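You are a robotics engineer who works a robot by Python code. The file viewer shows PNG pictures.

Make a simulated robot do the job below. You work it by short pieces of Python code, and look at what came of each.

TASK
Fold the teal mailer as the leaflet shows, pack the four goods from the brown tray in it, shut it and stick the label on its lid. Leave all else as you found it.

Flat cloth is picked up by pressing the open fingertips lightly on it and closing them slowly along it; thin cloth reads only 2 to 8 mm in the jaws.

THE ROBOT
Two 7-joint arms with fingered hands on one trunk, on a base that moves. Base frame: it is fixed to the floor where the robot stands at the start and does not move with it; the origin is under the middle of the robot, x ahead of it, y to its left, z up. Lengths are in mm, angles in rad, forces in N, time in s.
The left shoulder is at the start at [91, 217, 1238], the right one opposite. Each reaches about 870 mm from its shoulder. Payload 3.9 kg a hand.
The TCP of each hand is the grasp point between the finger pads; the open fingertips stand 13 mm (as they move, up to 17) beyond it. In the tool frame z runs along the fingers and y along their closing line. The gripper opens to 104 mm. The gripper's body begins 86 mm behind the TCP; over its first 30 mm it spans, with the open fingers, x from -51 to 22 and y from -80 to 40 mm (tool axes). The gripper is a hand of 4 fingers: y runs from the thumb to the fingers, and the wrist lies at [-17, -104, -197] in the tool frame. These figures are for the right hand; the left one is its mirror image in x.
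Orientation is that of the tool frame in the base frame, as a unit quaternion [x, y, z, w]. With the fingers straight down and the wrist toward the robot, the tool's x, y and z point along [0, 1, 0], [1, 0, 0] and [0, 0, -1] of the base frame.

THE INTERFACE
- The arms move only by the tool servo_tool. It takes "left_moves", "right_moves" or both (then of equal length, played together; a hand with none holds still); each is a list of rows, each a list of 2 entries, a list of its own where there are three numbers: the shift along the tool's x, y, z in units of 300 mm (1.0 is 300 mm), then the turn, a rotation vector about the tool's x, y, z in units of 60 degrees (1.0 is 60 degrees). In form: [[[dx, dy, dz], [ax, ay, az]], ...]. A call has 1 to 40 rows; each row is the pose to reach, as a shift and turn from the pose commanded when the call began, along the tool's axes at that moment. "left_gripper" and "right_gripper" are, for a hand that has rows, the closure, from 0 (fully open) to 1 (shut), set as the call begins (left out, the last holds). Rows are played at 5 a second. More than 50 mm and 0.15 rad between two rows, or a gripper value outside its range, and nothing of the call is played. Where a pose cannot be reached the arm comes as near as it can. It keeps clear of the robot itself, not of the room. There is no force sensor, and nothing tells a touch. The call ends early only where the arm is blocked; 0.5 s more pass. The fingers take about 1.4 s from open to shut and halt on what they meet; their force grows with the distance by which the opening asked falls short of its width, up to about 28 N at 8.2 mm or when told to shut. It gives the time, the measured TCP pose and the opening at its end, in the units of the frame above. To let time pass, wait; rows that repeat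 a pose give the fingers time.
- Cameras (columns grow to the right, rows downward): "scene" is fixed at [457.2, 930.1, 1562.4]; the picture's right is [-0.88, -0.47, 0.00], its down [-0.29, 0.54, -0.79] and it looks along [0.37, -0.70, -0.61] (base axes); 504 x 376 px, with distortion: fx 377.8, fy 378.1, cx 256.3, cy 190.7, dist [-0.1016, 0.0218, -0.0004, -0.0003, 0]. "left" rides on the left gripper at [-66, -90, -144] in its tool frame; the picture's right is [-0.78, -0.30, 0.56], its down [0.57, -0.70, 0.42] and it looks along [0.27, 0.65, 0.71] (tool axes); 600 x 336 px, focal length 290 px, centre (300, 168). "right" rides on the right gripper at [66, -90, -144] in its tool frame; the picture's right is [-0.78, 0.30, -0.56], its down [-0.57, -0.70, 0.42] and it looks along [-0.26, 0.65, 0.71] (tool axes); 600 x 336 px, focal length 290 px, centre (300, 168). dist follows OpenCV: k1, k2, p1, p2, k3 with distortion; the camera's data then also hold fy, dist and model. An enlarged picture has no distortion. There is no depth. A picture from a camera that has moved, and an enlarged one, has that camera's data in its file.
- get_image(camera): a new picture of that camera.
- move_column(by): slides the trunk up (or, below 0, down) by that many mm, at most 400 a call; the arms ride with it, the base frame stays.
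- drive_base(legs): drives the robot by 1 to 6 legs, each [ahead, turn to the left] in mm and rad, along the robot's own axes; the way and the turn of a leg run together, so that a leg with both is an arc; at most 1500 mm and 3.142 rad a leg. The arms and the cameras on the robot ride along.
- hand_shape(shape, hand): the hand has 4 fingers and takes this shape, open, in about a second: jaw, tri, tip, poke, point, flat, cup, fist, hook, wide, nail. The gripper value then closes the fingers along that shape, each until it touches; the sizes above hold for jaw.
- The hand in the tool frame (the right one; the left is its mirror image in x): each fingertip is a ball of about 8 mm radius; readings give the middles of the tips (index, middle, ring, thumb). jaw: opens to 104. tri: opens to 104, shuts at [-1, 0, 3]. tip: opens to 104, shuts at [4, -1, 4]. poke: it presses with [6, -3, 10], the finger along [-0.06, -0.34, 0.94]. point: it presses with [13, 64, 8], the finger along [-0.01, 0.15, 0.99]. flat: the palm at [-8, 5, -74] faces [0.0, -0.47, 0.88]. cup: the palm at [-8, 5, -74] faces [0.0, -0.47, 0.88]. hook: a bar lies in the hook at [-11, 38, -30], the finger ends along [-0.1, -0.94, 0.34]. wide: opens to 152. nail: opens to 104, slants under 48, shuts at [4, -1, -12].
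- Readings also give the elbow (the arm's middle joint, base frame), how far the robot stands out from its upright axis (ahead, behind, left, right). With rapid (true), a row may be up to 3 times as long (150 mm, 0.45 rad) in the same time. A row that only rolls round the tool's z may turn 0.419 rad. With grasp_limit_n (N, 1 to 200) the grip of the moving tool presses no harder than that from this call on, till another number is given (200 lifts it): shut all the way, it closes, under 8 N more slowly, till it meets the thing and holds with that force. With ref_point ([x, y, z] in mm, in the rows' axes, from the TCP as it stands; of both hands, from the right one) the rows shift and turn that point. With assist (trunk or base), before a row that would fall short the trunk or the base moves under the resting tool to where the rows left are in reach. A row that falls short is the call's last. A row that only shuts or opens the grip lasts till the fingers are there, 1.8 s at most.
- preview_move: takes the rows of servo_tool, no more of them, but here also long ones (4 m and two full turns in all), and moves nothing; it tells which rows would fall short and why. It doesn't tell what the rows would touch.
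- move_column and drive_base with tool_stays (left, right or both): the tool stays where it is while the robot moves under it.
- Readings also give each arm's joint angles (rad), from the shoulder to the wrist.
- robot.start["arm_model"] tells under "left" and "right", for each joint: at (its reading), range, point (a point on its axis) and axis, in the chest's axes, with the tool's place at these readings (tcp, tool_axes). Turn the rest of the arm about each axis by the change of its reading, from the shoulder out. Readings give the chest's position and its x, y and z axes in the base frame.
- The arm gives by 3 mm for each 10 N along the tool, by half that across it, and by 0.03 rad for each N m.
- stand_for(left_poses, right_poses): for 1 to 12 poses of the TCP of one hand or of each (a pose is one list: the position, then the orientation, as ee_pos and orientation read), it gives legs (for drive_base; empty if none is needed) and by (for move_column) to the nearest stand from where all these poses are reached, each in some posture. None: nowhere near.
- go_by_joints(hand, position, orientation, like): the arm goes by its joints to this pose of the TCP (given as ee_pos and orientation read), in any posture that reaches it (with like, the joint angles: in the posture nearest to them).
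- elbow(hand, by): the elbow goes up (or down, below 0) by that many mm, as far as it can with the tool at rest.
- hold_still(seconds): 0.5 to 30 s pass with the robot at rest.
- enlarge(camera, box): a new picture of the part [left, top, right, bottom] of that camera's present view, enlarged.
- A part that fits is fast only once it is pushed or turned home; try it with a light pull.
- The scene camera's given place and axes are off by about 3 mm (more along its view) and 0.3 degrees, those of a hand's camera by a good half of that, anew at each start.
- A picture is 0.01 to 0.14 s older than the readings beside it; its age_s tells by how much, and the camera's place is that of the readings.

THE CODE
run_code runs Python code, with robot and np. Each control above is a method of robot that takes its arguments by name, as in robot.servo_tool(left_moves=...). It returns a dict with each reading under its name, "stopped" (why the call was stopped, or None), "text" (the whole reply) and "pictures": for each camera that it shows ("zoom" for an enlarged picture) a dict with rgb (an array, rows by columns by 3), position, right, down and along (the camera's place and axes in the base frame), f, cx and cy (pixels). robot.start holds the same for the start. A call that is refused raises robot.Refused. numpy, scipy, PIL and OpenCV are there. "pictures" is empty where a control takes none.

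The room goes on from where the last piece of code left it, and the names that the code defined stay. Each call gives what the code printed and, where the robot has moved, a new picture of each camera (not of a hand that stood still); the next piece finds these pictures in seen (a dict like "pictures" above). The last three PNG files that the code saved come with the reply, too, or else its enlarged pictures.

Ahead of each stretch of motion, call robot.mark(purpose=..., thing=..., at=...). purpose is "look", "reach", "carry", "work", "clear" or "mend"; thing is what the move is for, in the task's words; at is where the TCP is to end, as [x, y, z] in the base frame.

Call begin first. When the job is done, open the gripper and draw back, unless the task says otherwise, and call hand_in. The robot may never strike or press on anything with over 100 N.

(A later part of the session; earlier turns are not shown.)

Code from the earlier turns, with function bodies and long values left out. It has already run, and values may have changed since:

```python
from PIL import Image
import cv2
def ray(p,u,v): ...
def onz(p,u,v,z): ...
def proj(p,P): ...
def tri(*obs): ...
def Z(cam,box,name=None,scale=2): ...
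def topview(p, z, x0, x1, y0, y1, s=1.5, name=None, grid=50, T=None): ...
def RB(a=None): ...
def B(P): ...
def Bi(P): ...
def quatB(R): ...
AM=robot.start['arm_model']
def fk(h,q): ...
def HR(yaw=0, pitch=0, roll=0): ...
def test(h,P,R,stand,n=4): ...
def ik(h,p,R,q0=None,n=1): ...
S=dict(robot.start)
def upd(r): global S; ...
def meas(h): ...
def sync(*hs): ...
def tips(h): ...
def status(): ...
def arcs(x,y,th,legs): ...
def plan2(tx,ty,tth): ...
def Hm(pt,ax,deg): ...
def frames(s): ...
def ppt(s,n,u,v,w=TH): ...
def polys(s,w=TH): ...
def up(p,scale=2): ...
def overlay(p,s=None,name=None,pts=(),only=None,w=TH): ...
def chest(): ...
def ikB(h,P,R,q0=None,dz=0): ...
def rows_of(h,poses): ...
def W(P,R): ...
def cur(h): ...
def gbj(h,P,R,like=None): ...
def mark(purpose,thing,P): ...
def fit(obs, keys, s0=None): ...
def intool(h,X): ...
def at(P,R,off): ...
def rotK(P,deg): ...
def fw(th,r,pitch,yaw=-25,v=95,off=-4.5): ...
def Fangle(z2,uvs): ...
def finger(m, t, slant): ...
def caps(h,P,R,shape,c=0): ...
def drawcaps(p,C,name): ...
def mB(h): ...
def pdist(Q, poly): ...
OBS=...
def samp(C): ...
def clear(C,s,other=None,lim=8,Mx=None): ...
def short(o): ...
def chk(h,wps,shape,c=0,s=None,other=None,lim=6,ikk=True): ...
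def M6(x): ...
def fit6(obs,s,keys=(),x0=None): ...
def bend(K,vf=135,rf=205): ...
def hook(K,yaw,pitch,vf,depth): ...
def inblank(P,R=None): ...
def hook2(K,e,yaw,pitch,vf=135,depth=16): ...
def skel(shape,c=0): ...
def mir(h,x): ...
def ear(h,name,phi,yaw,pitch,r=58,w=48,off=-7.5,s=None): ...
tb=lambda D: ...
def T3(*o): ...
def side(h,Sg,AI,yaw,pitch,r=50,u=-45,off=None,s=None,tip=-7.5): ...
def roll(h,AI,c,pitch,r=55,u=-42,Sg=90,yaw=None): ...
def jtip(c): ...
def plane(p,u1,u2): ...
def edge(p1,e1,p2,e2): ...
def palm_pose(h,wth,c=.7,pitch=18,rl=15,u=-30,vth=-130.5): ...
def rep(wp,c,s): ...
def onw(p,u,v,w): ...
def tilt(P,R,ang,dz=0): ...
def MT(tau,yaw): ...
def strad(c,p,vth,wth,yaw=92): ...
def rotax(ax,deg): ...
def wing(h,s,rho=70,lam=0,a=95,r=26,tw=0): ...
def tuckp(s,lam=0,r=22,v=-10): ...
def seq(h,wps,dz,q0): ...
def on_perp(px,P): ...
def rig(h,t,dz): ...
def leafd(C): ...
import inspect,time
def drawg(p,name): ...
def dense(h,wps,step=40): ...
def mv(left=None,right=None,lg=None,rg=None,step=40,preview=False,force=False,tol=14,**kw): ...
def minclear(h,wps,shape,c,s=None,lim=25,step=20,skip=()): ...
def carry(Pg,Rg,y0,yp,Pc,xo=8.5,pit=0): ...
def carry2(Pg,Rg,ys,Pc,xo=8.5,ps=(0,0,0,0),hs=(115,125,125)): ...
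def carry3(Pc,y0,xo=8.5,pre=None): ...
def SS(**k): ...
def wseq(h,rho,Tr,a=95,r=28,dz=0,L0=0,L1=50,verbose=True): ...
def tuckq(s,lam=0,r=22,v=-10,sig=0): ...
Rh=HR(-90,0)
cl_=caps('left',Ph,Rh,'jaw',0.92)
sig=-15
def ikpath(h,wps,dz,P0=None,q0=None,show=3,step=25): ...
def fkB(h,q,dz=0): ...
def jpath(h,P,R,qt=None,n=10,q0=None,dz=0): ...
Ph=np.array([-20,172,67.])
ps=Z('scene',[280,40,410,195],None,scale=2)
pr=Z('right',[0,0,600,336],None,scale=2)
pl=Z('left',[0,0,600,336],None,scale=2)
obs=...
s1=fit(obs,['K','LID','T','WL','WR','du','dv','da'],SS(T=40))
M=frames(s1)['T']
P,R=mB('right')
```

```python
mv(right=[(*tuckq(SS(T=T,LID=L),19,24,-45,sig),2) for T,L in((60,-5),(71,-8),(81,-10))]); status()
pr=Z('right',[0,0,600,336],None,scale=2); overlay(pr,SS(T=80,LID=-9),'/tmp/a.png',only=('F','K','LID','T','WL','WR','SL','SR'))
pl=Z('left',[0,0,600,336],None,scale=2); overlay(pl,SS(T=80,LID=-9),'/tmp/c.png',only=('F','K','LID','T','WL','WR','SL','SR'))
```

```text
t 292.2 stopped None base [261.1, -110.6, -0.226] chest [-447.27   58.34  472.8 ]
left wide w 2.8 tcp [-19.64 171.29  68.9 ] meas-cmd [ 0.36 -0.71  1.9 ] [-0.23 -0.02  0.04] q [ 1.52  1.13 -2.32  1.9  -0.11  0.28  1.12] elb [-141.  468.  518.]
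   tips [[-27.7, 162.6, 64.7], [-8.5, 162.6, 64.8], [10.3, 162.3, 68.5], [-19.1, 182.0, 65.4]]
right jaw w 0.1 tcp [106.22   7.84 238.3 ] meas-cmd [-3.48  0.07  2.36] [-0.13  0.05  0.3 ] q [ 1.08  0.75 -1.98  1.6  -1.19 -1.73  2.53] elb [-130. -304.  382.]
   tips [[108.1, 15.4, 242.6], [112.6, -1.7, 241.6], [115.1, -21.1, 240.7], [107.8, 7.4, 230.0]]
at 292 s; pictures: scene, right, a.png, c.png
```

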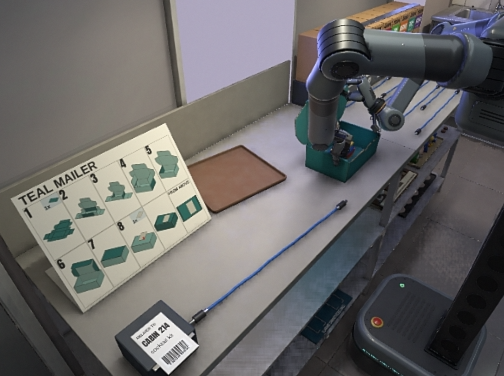

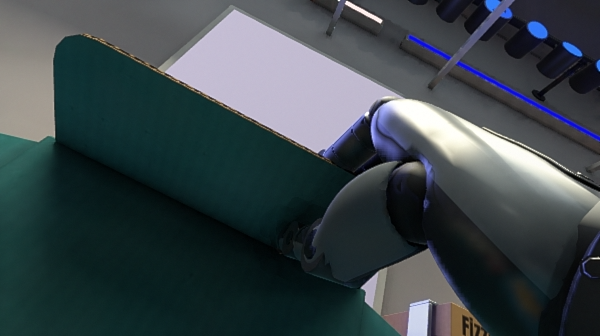

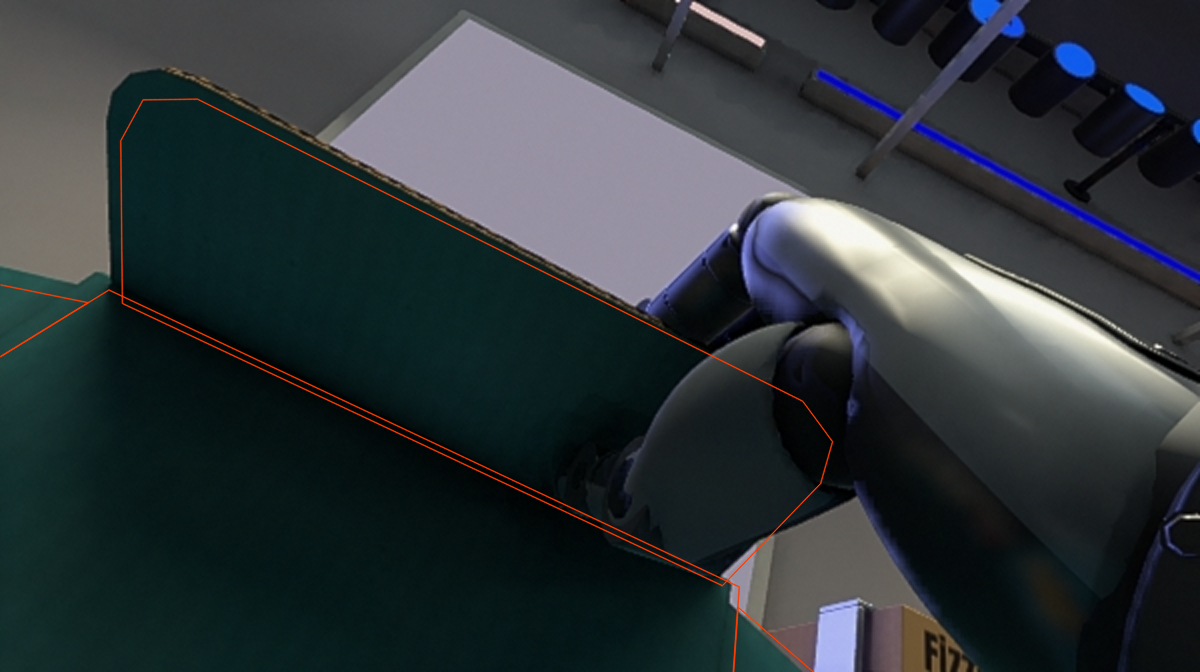

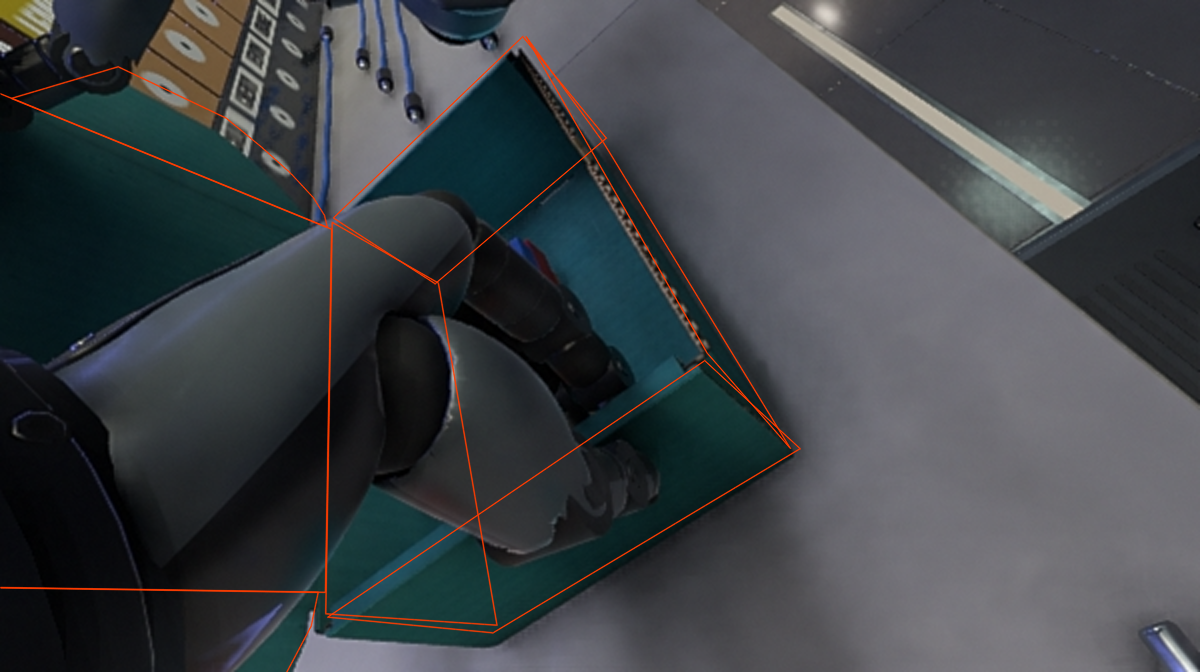

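```python
wa=tuckq(SS(T=58,LID=-5),12,24,-45,sig); wb=tuckq(SS(T=36,LID=0),10,24,-45,sig)
Pw=wb[0]-wb[1][:,2]*70
mark('clear','teal mailer: tuck flap',Pw)
mv(right=[wa,wb,(Pw,wb[1],3)],rg=0.6); status()
pr=Z('right',[0,0,600,336],None,scale=2); overlay(pr,SS(T=30),'/tmp/a.png',only=('F','K','LID','T','WL','WR','SL','SR'))
pl=Z('left',[0,0,600,336],None,scale=2); overlay(pl,SS(T=30),'/tmp/c.png',only=('F','K','LID','T','WL','WR','SL','SR'))
```

```text
t 295.1 stopped None base [261.1, -110.6, -0.226] chest [-446.9   57.6  476.8]
left wide w 2.4 tcp [-20.71 171.98  66.6 ] meas-cmd [-0.71 -0.02 -0.4 ] [-0.14  0.22  0.04] q [ 1.5   1.12 -2.31  1.89 -0.11  0.28  1.11] elb [-140.  471.  518.]
   tips [[-28.8, 163.3, 62.5], [-9.6, 163.3, 62.5], [9.5, 164.2, 66.9], [-20.9, 183.1, 63.6]]
right jaw w 42.2 tcp [ 46.29 -11.76 299.3 ] meas-cmd [-1.33 -1.52 -1.33] [0.03 0.02 0.13] q [ 1.25  1.27 -1.88  2.44 -0.53 -1.29  2.25] elb [-191. -398.  494.]
   tips [[68.7, -1.6, 317.9], [72.3, -21.4, 314.3], [74.7, -42.5, 311.9], [26.1, -10.4, 278.5]]
at 295 s; pictures: scene, right, a.png, c.png
```

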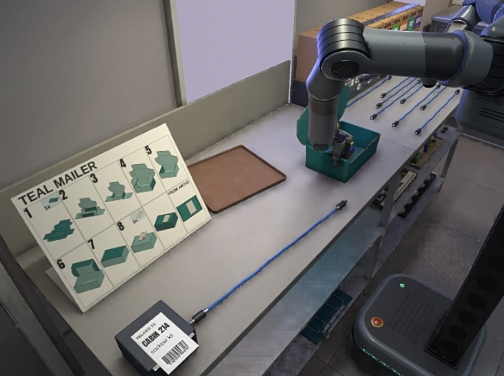

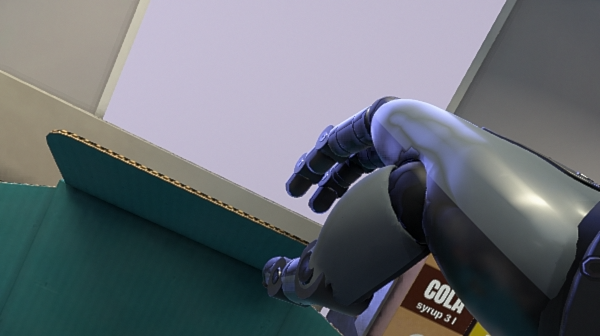

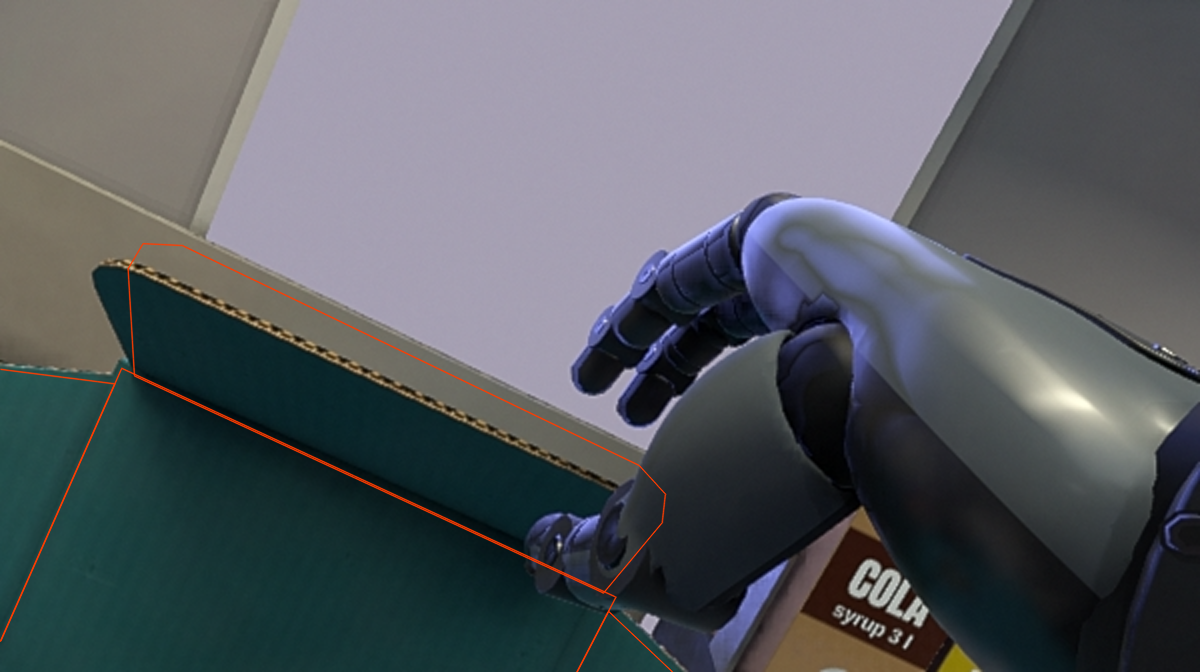

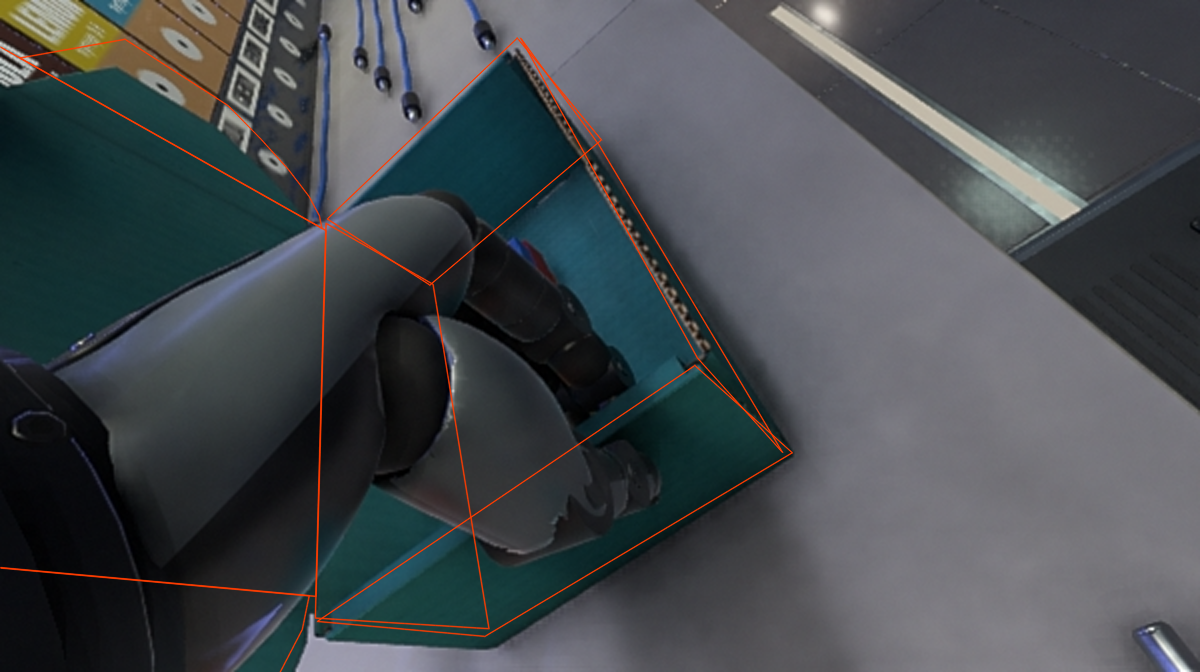

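```python
obs=[(pr,(124,358),'LID',(306,110.5)),(pr,(93,277),'T',(360,105)),(pr,(100,265),'T',(374,99)),(pr,(130,265),'T',(381,85)),(pl,(116,69),'WR',(275,-181.5)),(pl,(510,51),'F',(-157.5,-121.5)),(pl,(790,458),'base',(-78,123,0)),(pl,(495,647),'base',(78,123,0))]
s1=fit(obs,['K','LID','T','WR','du','dv','da'],SS(T=40))
sA=SS(T=45,du=s1['du'],dv=s1['dv'],da=s1['da'],K=s1['K'],LID=s1['LID'])
RHO,AA,RR=55,88,33
def pre(h,s,d=62,lam=8):
    P,R=wing(h,s,RHO,lam,AA,RR); return P-R[:,2]*d,R
qw=[1.2,.9,-1.9,1.0,-.1,1.5,-.3]
Rw,q1=jpath('right',*pre('right',sA),qw,n=14)
print(q1.round(2),[w[0].round().tolist() for w in Rw]); print(minclear('right',Rw,'jaw',0.6,sA,lim=25))
Lw,q2=jpath('left',*pre('left',sA),qw,n=8)
print(q2.round(2),[w[0].round().tolist() for w in Lw]); print(minclear('left',Lw,'jaw',0.6,sA,lim=25))
```

```text
{'K': 86.9, 'LID': -1.5, 'T': 44.8, 'WR': -2.4, 'du': 20.6, 'dv': 54.7, 'da': 1.8} res [2.4 2.3 0.4 2.4 4.3 2.8 1.7 3.6]
[ 1.3   0.85 -1.96  0.76 -0.16  1.84 -0.34] [[65.0, -3.0, 255.0], [79.0, -3.0, 213.0], [90.0, -7.0, 177.0], [99.0, -16.0, 146.0], [106.0, -27.0, 121.0], [112.0, -40.0, 103.0], [117.0, -53.0, 92.0], [120.0, -66.0, 88.0], [122.0, -78.0, 91.0], [122.0, -90.0, 100.0], [122.0, -102.0, 117.0], [119.0, -113.0, 140.0], [116.0, -124.0, 170.0], [110.0, -136.0, 206.0]]
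{'T': (-14.6, 'palm', [84.0, -5.0, 195.0]), 'LID': (-11.3, 'f20', [122.0, -78.0, 91.0]), 'WR': (-14.5, 't0', [120.0, -66.0, 88.0]), 'K': (-8.8, 'f02', [120.0, -66.0, 88.0]), 'SR': (-3.9, 'f02', [122.0, -84.0, 95.0]), 'AR': (-5.2, 'f02', [122.0, -78.0, 91.0]), 'IR': (-5.3, 'f02', [122.0, -78.0, 91.0]), 'KR': (-4.5, 'f02', [122.0, -78.0, 91.0]), 'rack': (-14.3, 'wrist2', [110.0, -136.0, 206.0])}
[ 1.29  1.02 -1.92  0.99 -0.17  1.7  -0.3 ] [[3.0, 177.0, 73.0], [24.0, 183.0, 82.0], [43.0, 190.0, 95.0], [60.0, 199.0, 111.0], [75.0, 209.0, 131.0], [86.0, 221.0, 153.0], [94.0, 235.0, 178.0], [98.0, 251.0, 206.0]]
{'FL': (6.4, 'f02', [24.0, 183.0, 82.0]), 'KL': (13.6, 'f02', [34.0, 187.0, 89.0]), 'SL': (2.7, 'f02', [34.0, 187.0, 89.0]), 'AL': (-3.2, 'f02', [34.0, 187.0, 89.0]), 'IL': (-3.2, 'f02', [34.0, 187.0, 89.0]), 'WL': (-8.4, 't1', [75.0, 209.0, 131.0]), 'LID': (24.0, 'f22', [75.0, 209.0, 131.0])}
at 295 s; pictures: none, as the robot has not moved
```

```python
from scipy.optimize import minimize
def pre(h,s,d=52,lam=16):
    P,R=wing(h,s,RHO,lam,AA,RR); g=1 if h=='left' else -1; M=frames(s)['WL' if g>0 else 'WR']
    return P+g*M[:3,1]*d+M[:3,0]*d*.3,R
def bez(h,start,goal,qt,s,c=0.6,n=12,marg=22,q0=None,shape='jaw',wq=20,it=400,other=None,skip=()):
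    q0=ikB(h,*start,S[h+'_joint angles'] if q0 is None else q0)[1]; e,q1,_,_=ikB(h,*goal,qt)
    lo,hi=np.array(AM[h]['range']).T; T=np.linspace(0,1,n+1)
    def path(qm): return [(1-t)**2*q0+2*t*(1-t)*qm+t*t*q1 for t in T]
    def cost(qm):
        Q=path(qm); X=[fkB(h,q) for q in Q]; J=0
        for q,(P,R) in zip(Q[1:-1],X[1:-1]):
            cl=clear(caps(h,P,R,shape,c),s,other,marg); J+=sum((marg-d)**2 for k,d in cl.items() if k[1] not in skip)*.5
            J+=1e4*np.sum(np.maximum(0,q-hi+.12)**2+np.maximum(0,lo+.12-q)**2)
        J+=sum(np.linalg.norm(X[i+1][0]-X[i][0]) for i in range(n))
        J+=wq*np.sum((qm-(q0+q1)/2)**2)
        return J
    o=minimize(cost,(q0+q1)/2,method='Powell',options=dict(maxfev=it,xtol=.02,ftol=.01))
    X=[fkB(h,q) for q in path(o.x)][1:]; X[-1]=goal
    print(h,'cost',round(o.fun),'ik',e,'q1',q1.round(2),[x[0].round().astype(int).tolist() for x in X]); return X
t0=time.time()
Rw=bez('right',cur('right'),pre('right',sA),qw,sA,n=12)
print(minclear('right',Rw,'jaw',0.6,sA,lim=25),time.time()-t0)
Pup=Ph+[0,3,40]
Lw=[(Pup,Rh,3)]+bez('left',(Pup,Rh),pre('left',sA),qw,sA,n=7,it=250)
print(minclear('left',Lw,'jaw',0.6,sA,lim=25),time.time()-t0)
print(len(dense('left',Lw)),len(dense('right',Rw)))
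mv(left=Lw,right=Rw,preview=True)
```

```text
right cost 432 ik 0.0 q1 [ 1.26  0.91 -1.93  0.85 -0.12  1.69 -0.29] [[58, 32, 320], [61, 54, 333], [61, 60, 341], [62, 52, 346], [66, 36, 349], [73, 14, 350], [82, -10, 346], [93, -36, 336], [105, -62, 316], [115, -88, 286], [120, -113, 242], [116, -138, 186]]
{'T': (17.6, 'f02', [108.0, -71.0, 306.0]), 'rack': (3.5, 'wrist2', [116.0, -138.0, 186.0]), 'WR': (15.1, 'f22', [116.0, -138.0, 186.0])} 25.878199815750122
left cost 224 ik 0.0 q1 [ 1.25  1.07 -1.91  1.07 -0.13  1.56 -0.26] [[-20, 185, 123], [-9, 199, 135], [9, 216, 143], [33, 232, 149], [60, 245, 155], [85, 252, 166], [104, 253, 186]]
{'FL': (17.7, 'f02', [-20.0, 173.0, 80.0]), 'KL': (24.4, 'f22', [-20.0, 173.0, 80.0]), 'SL': (17.5, 't2', [-20.0, 173.0, 80.0]), 'AL': (14.7, 'f02', [-20.0, 174.0, 94.0]), 'IL': (14.7, 'f02', [-20.0, 173.0, 80.0]), 'WL': (15.1, 'f22', [104.0, 253.0, 186.0])} 46.83197331428528
19 29
29 rows every row is in reach
at 295 s; pictures: scene
```

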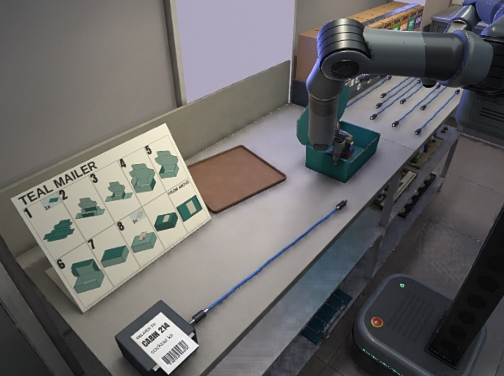

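```python
print(OBS['rack'])
ps=Z('scene',[270,0,450,135],None,scale=2)
im=ps['rgb'].copy(); poly,z0,z1=OBS['rack']
for z in(z0,z1):
    for a,b in zip(poly,np.roll(poly,1,0)):
        uv=proj(ps,B(np.array([[*a,max(z,0)],[*b,max(z,0)]],float))); cv2.line(im,tuple(uv[0].astype(int).tolist()),tuple(uv[1].astype(int).tolist()),(0,255,0),1)
for a in poly:
    uv=proj(ps,B(np.array([[*a,0],[*a,z1]],float))); cv2.line(im,tuple(uv[0].astype(int).tolist()),tuple(uv[1].astype(int).tolist()),(0,255,0),1)
Image.fromarray(im).save('/tmp/a.png')
for du in(20,0,-5):
    s=SS(T=45,du=du,dv=54,K=86.9,LID=-1)
    for w in(pre('right',s),wing('right',s,RHO,16,AA,RR)): print(du,w[0].round(),short({k:v for k,v in clear(caps('right',*w,'jaw',.6),s,None,60).items() if k[1]=='rack'}))
```

```text
([(245, -212), (600, -212), (600, -900), (245, -900)], 0, 330)
20 [ 108. -142.  186.] wrist2|rack:18.2 wrist|rack:28.2 flange|rack:53.1
20 [107. -90. 170.] wrist2|rack:19.3 wrist|rack:29.3 flange|rack:54.1
0 [  88. -142.  186.] wrist2|rack:38.2 wrist|rack:48.2
0 [ 87. -90. 170.] wrist2|rack:39.3 wrist|rack:49.3
-5 [  83. -142.  186.] wrist2|rack:43.2 wrist|rack:53.2
-5 [ 82. -90. 170.] wrist2|rack:44.3 wrist|rack:54.3
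at 295 s; pictures: a.png
```

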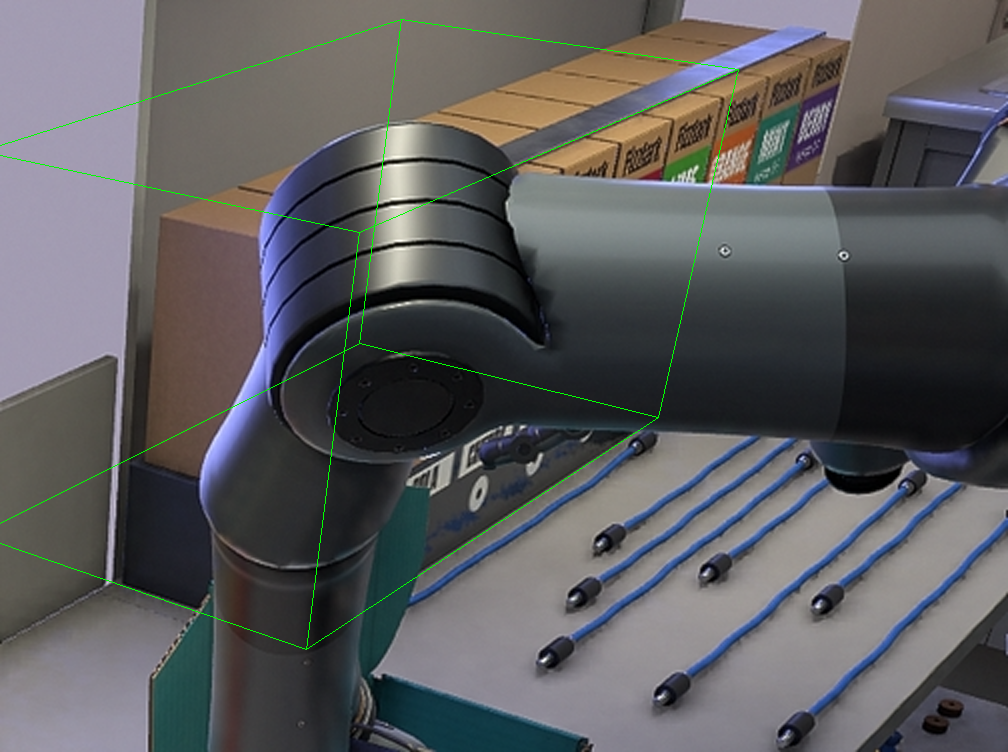

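```python
sA=SS(T=45,du=3,dv=54,da=0,K=86.9,LID=-1)
Pc,Rc_=cur('right'); st0=(Pc+[-12,0,18],Rc_)
Rw=bez('right',st0,pre('right',sA),qw,sA,n=12,it=450)
print(minclear('right',[st0]+Rw,'jaw',0.6,sA,lim=25))
Ph2=Ph+[-14,0,0]; Rh2=HR(-92.5,0); Pup=Ph2+[0,3,40]
Lw=[(Pup,Rh2,3)]+bez('left',(Pup,Rh2),pre('left',sA),qw,sA,n=7,it=250)
print(minclear('left',Lw,'jaw',0.6,sA,lim=25))
print(len(dense('left',Lw)),len(dense('right',Rw)))
mv(left=[(Ph2,Rh2,3)]+Lw,right=[(*st0,3)]+Rw,preview=True)
```

```text
right cost 383 ik 0.0 q1 [ 1.26  1.05 -1.91  1.07 -0.15  1.57 -0.28] [[51, 19, 335], [61, 29, 341], [70, 24, 340], [78, 7, 335], [85, -15, 329], [90, -41, 321], [94, -67, 311], [96, -91, 297], [98, -111, 279], [98, -126, 256], [96, -137, 225], [91, -142, 186]]
{'T': (14.1, 't2', [42.0, -10.0, 310.0]), 'WR': (15.1, 'f22', [91.0, -142.0, 186.0])}
left cost 212 ik 0.0 q1 [ 1.26  1.1  -1.91  1.12 -0.15  1.54 -0.28] [[-30, 187, 125], [-17, 202, 139], [2, 219, 148], [25, 236, 155], [50, 248, 162], [74, 253, 171], [91, 250, 186]]
{'FL': (18.4, 'f02', [-25.0, 173.0, 80.0]), 'KL': (21.8, 'f22', [-25.0, 173.0, 80.0]), 'SL': (17.0, 't2', [-25.0, 173.0, 80.0]), 'AL': (15.2, 'f02', [-29.0, 174.0, 94.0]), 'IL': (15.2, 'f02', [-29.0, 174.0, 94.0]), 'WL': (15.1, 'f22', [91.0, 249.0, 186.0])}
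19 29
32 rows every row is in reach
at 295 s; pictures: scene
```

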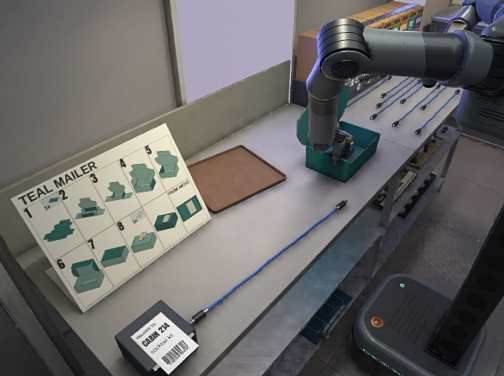

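```python
mark('work','teal mailer',Ph2)
mv(left=[(Ph2,Rh2,3)],right=[(*st0,3)])
mark('reach','teal mailer: side wings',wing('left',sA,RHO,16,AA,RR)[0])
mv(left=[(Ph2,Rh2,3)]+Lw,right=Rw,lg=0.72,rg=0.6); status()
ON=('F','K','LID','T','WL','WR','SL','SR')
ps=Z('scene',[280,60,410,195],None,scale=2); overlay(ps,sA,'/tmp/b.png',only=ON,pts=list(tips('left'))+list(tips('right')))
pr=Z('right',[0,0,600,336],None,scale=2); overlay(pr,sA,'/tmp/a.png',only=ON)
pl=Z('left',[0,0,600,336],None,scale=2); overlay(pl,sA,'/tmp/c.png',only=ON)
```

```text
t 302.7 stopped None base [261.1, -110.6, -0.226] chest [-447.87   56.88  472.8 ]
left wide w 43.8 tcp [ 90.06 247.78 186.1 ] meas-cmd [-1.23 -1.72  0.38] [ 0.12 -0.    0.17] q [ 1.27  1.11 -1.92  1.14 -0.14  1.54 -0.27] elb [-145.  475.  470.]
   tips [[61.6, 240.6, 178.7], [65.3, 231.0, 195.1], [69.0, 222.3, 213.9], [119.4, 254.6, 182.1]]
right jaw w 42.2 tcp [  88.69 -142.27  185.6 ] meas-cmd [-2.59 -0.77 -0.12] [0.04 0.09 0.11] q [ 1.07  1.05 -1.54  1.04 -0.39  1.62 -0.15] elb [-162. -368.  428.]
   tips [[59.5, -136.3, 177.7], [63.7, -125.2, 194.3], [67.7, -115.1, 212.8], [116.6, -149.1, 181.7]]
at 303 s; pictures: scene, right, left, b.png, a.png, c.png
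```

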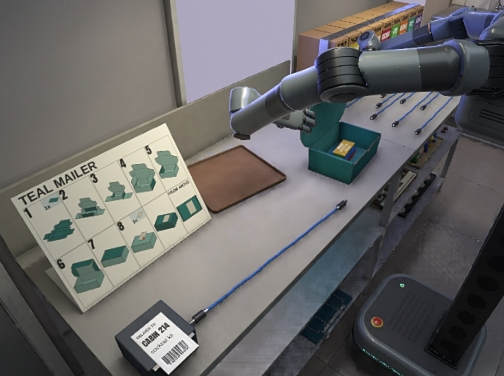

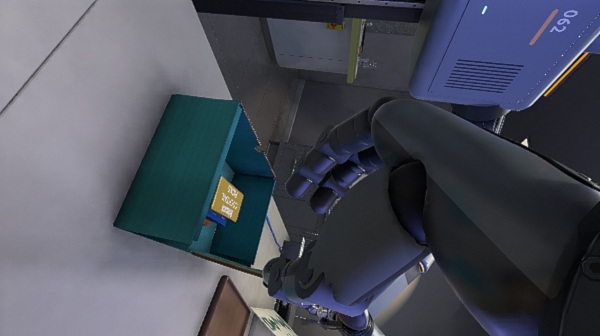

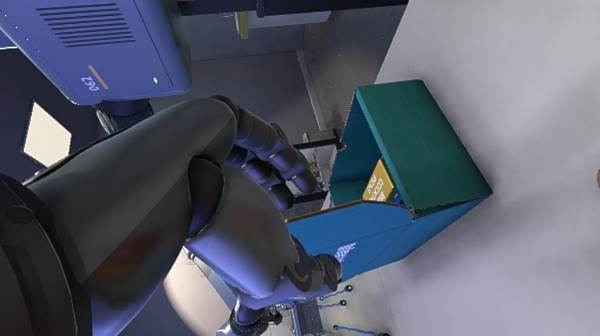

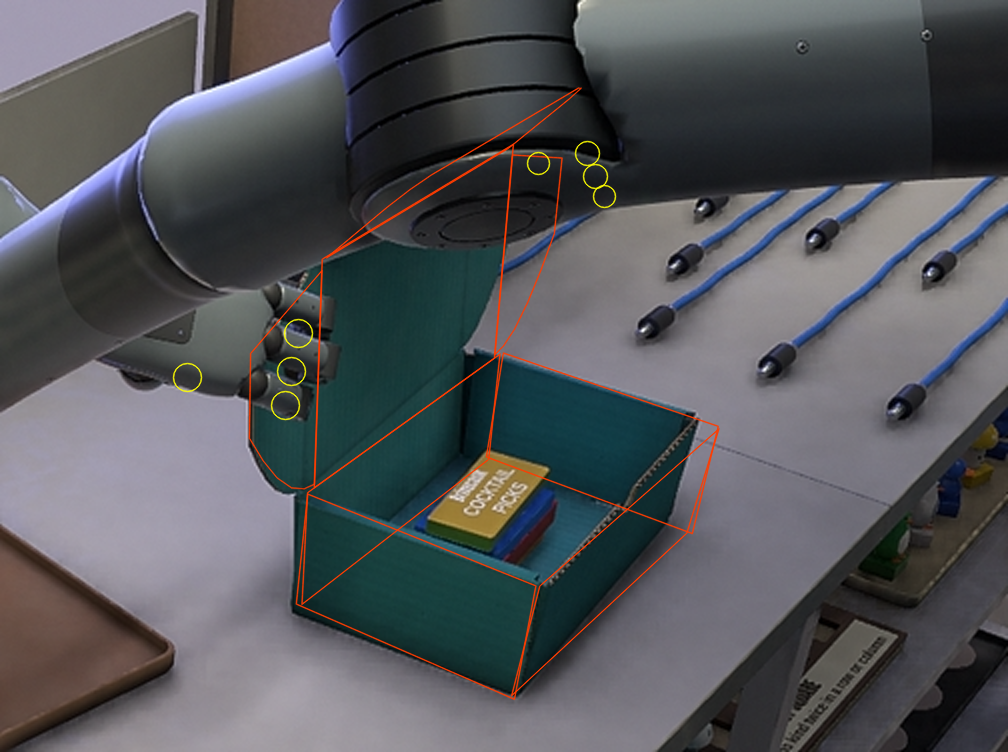

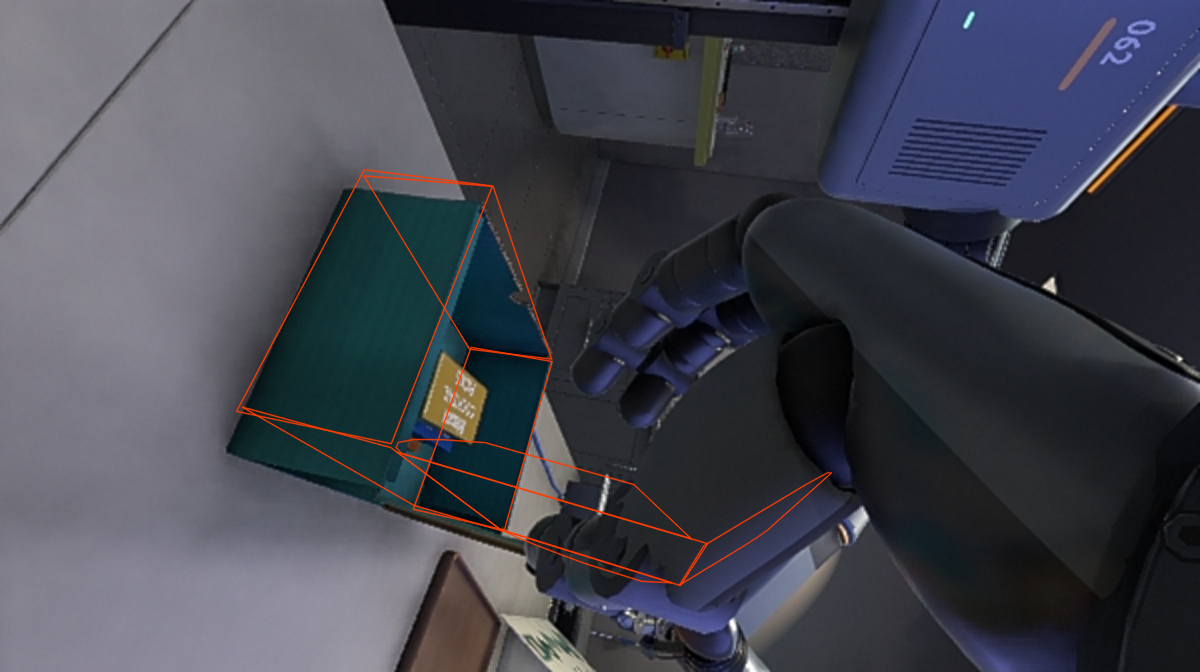

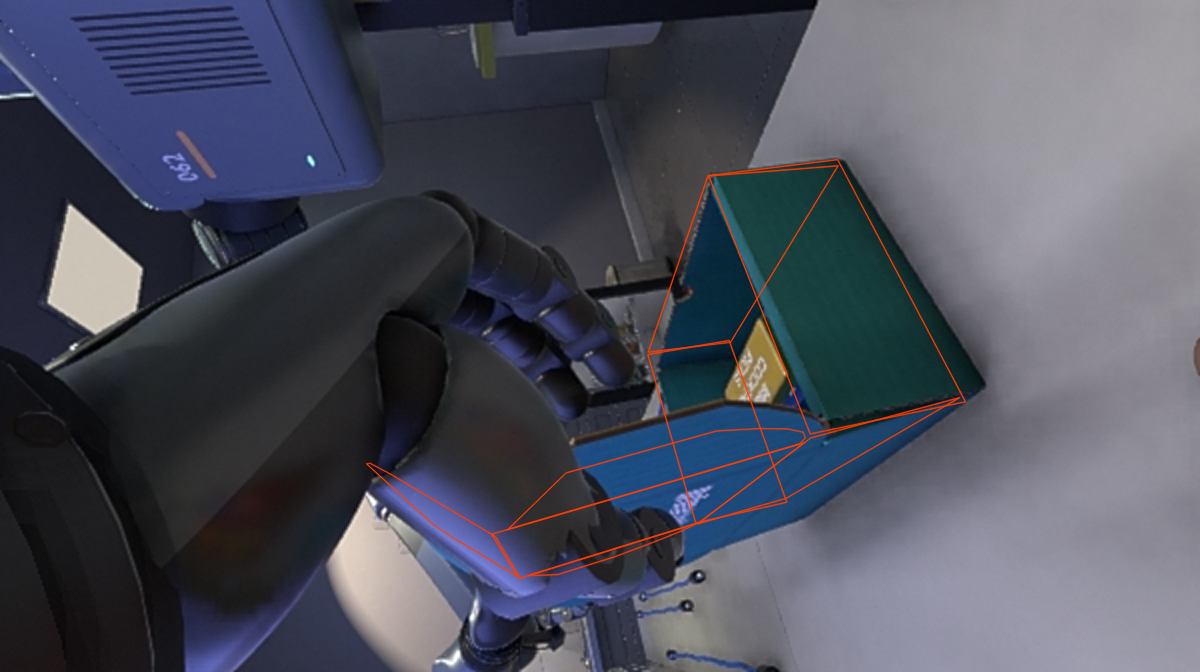

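```python
obs=[(ps,(291,611),'base',(78,123,0)),(ps,(514,699),'base',(-78,123,0)),(ps,(695,412),'SR',(-76.5,-203,0)),(ps,(467,349),'SR',(76.5,-203,0)),(ps,(249,437),'WL',(222,181.5,1.5)),
(pr,(226,453),'base',(78,-123,0)),(pr,(345,189),'base',(-78,-123,0)),(pr,(479,202),'SR',(-76.5,-203,0)),
(pl,(985,385),'base',(78,123,0)),(pl,(843,157),'base',(-78,123,0)),(pl,(806,520),'base',(78,-123,0)),(pl,(712,176),'SL',(-76.5,203,0)),(pl,(727,400),'WL',(222,181.5,1.5)),(pl,(572,440),'WL',(275,181.5,1.5))]
s1=fit(obs,['K','LID','WL','du','dv','da'],sA)
overlay(pr,s1,'/tmp/a.png',only=ON);overlay(pl,s1,'/tmp/c.png',only=ON);overlay(ps,s1,'/tmp/b.png',only=ON)
for h in('left','right'):
    print(h,short(clear(caps(h,*mB(h),'jaw',.6),s1,None,20)))
    for lam in(16,22,28):
        w=wing(h,s1,RHO,lam,AA,RR); print(lam,w[0].round(),short({k:v for k,v in clear(caps(h,*w,'jaw',.6),s1,None,40).items() if k[1] in('rack','WL','WR','LID') and (v<12 or k[1]=='rack')}))
```

```text
{'K': 99.6, 'LID': -12.5, 'WL': -14.8, 'du': 11.8, 'dv': 58.2, 'da': 4.8} res [4.2 1.8 2.6 5.1 7.2 0.5 0.6 3.4 1.  2.3 5.4 2.1 2.1 1.6]
left f22|WL:3.7 f12|WL:6.2 f02|WL:11.4 f11|WL:15.0 f21|WL:17.4
16 [ 75. 206. 169.] 
22 [ 75. 206. 169.] f22|WL:10.9 f22|LID:11.6
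28 [ 75. 206. 169.] f22|WL:7.9 f22|LID:8.2 t1|WL:10.1
right 
16 [ 91. -79. 169.] wrist2|rack:23.3 wrist|rack:33.3
22 [ 91. -79. 169.] f22|WR:10.9 f22|LID:11.6
28 [ 91. -79. 169.] f22|WR:7.9 f22|LID:8.2 t1|WR:10.1
at 303 s; pictures: a.png, c.png, b.png
```

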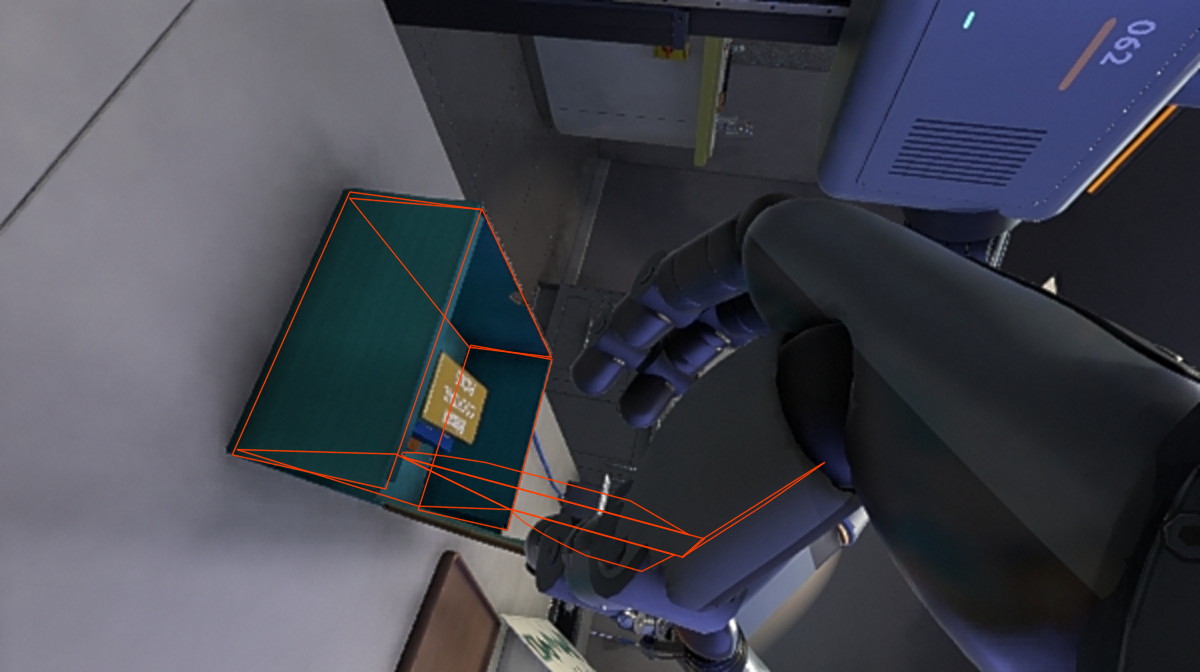

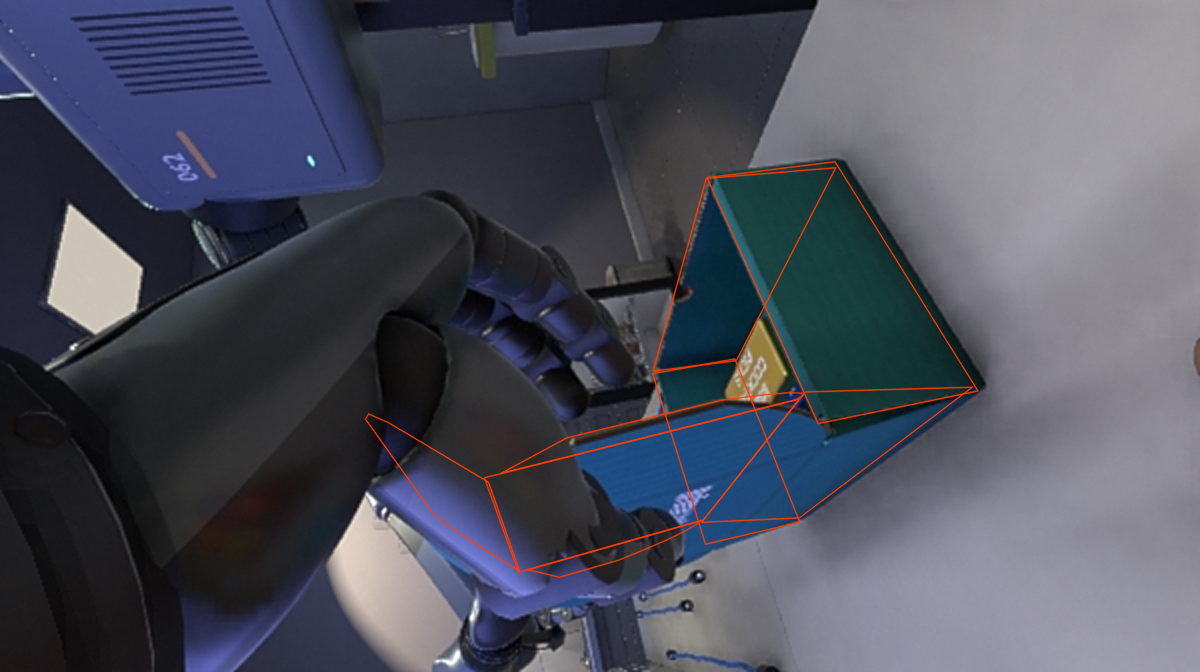

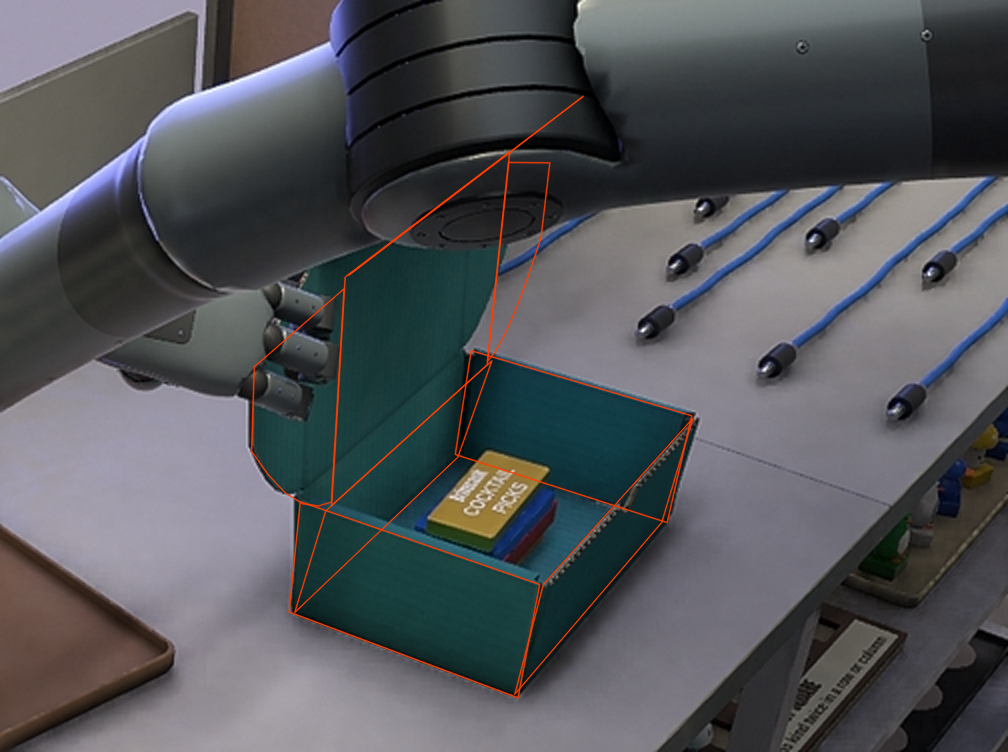

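```python
s1=fit(obs,['LID','du','dv','da'],sA)
zr=Z('right',[100,80,380,320],None,scale=2); overlay(zr,s1,'/tmp/a.png',only=ON)
zl=Z('left',[250,60,520,320],None,scale=2); overlay(zl,s1,'/tmp/c.png',only=ON)
overlay(ps,s1,'/tmp/b.png',only=ON);
```

```text
{'LID': -0.2, 'du': 11.8, 'dv': 58.1, 'da': 4.8} res [4.2 1.8 2.5 5.2 6.5 0.6 0.7 3.3 1.1 2.3 5.5 2.1 2.9 3.2]
at 303 s; pictures: a.png, c.png, b.png
```

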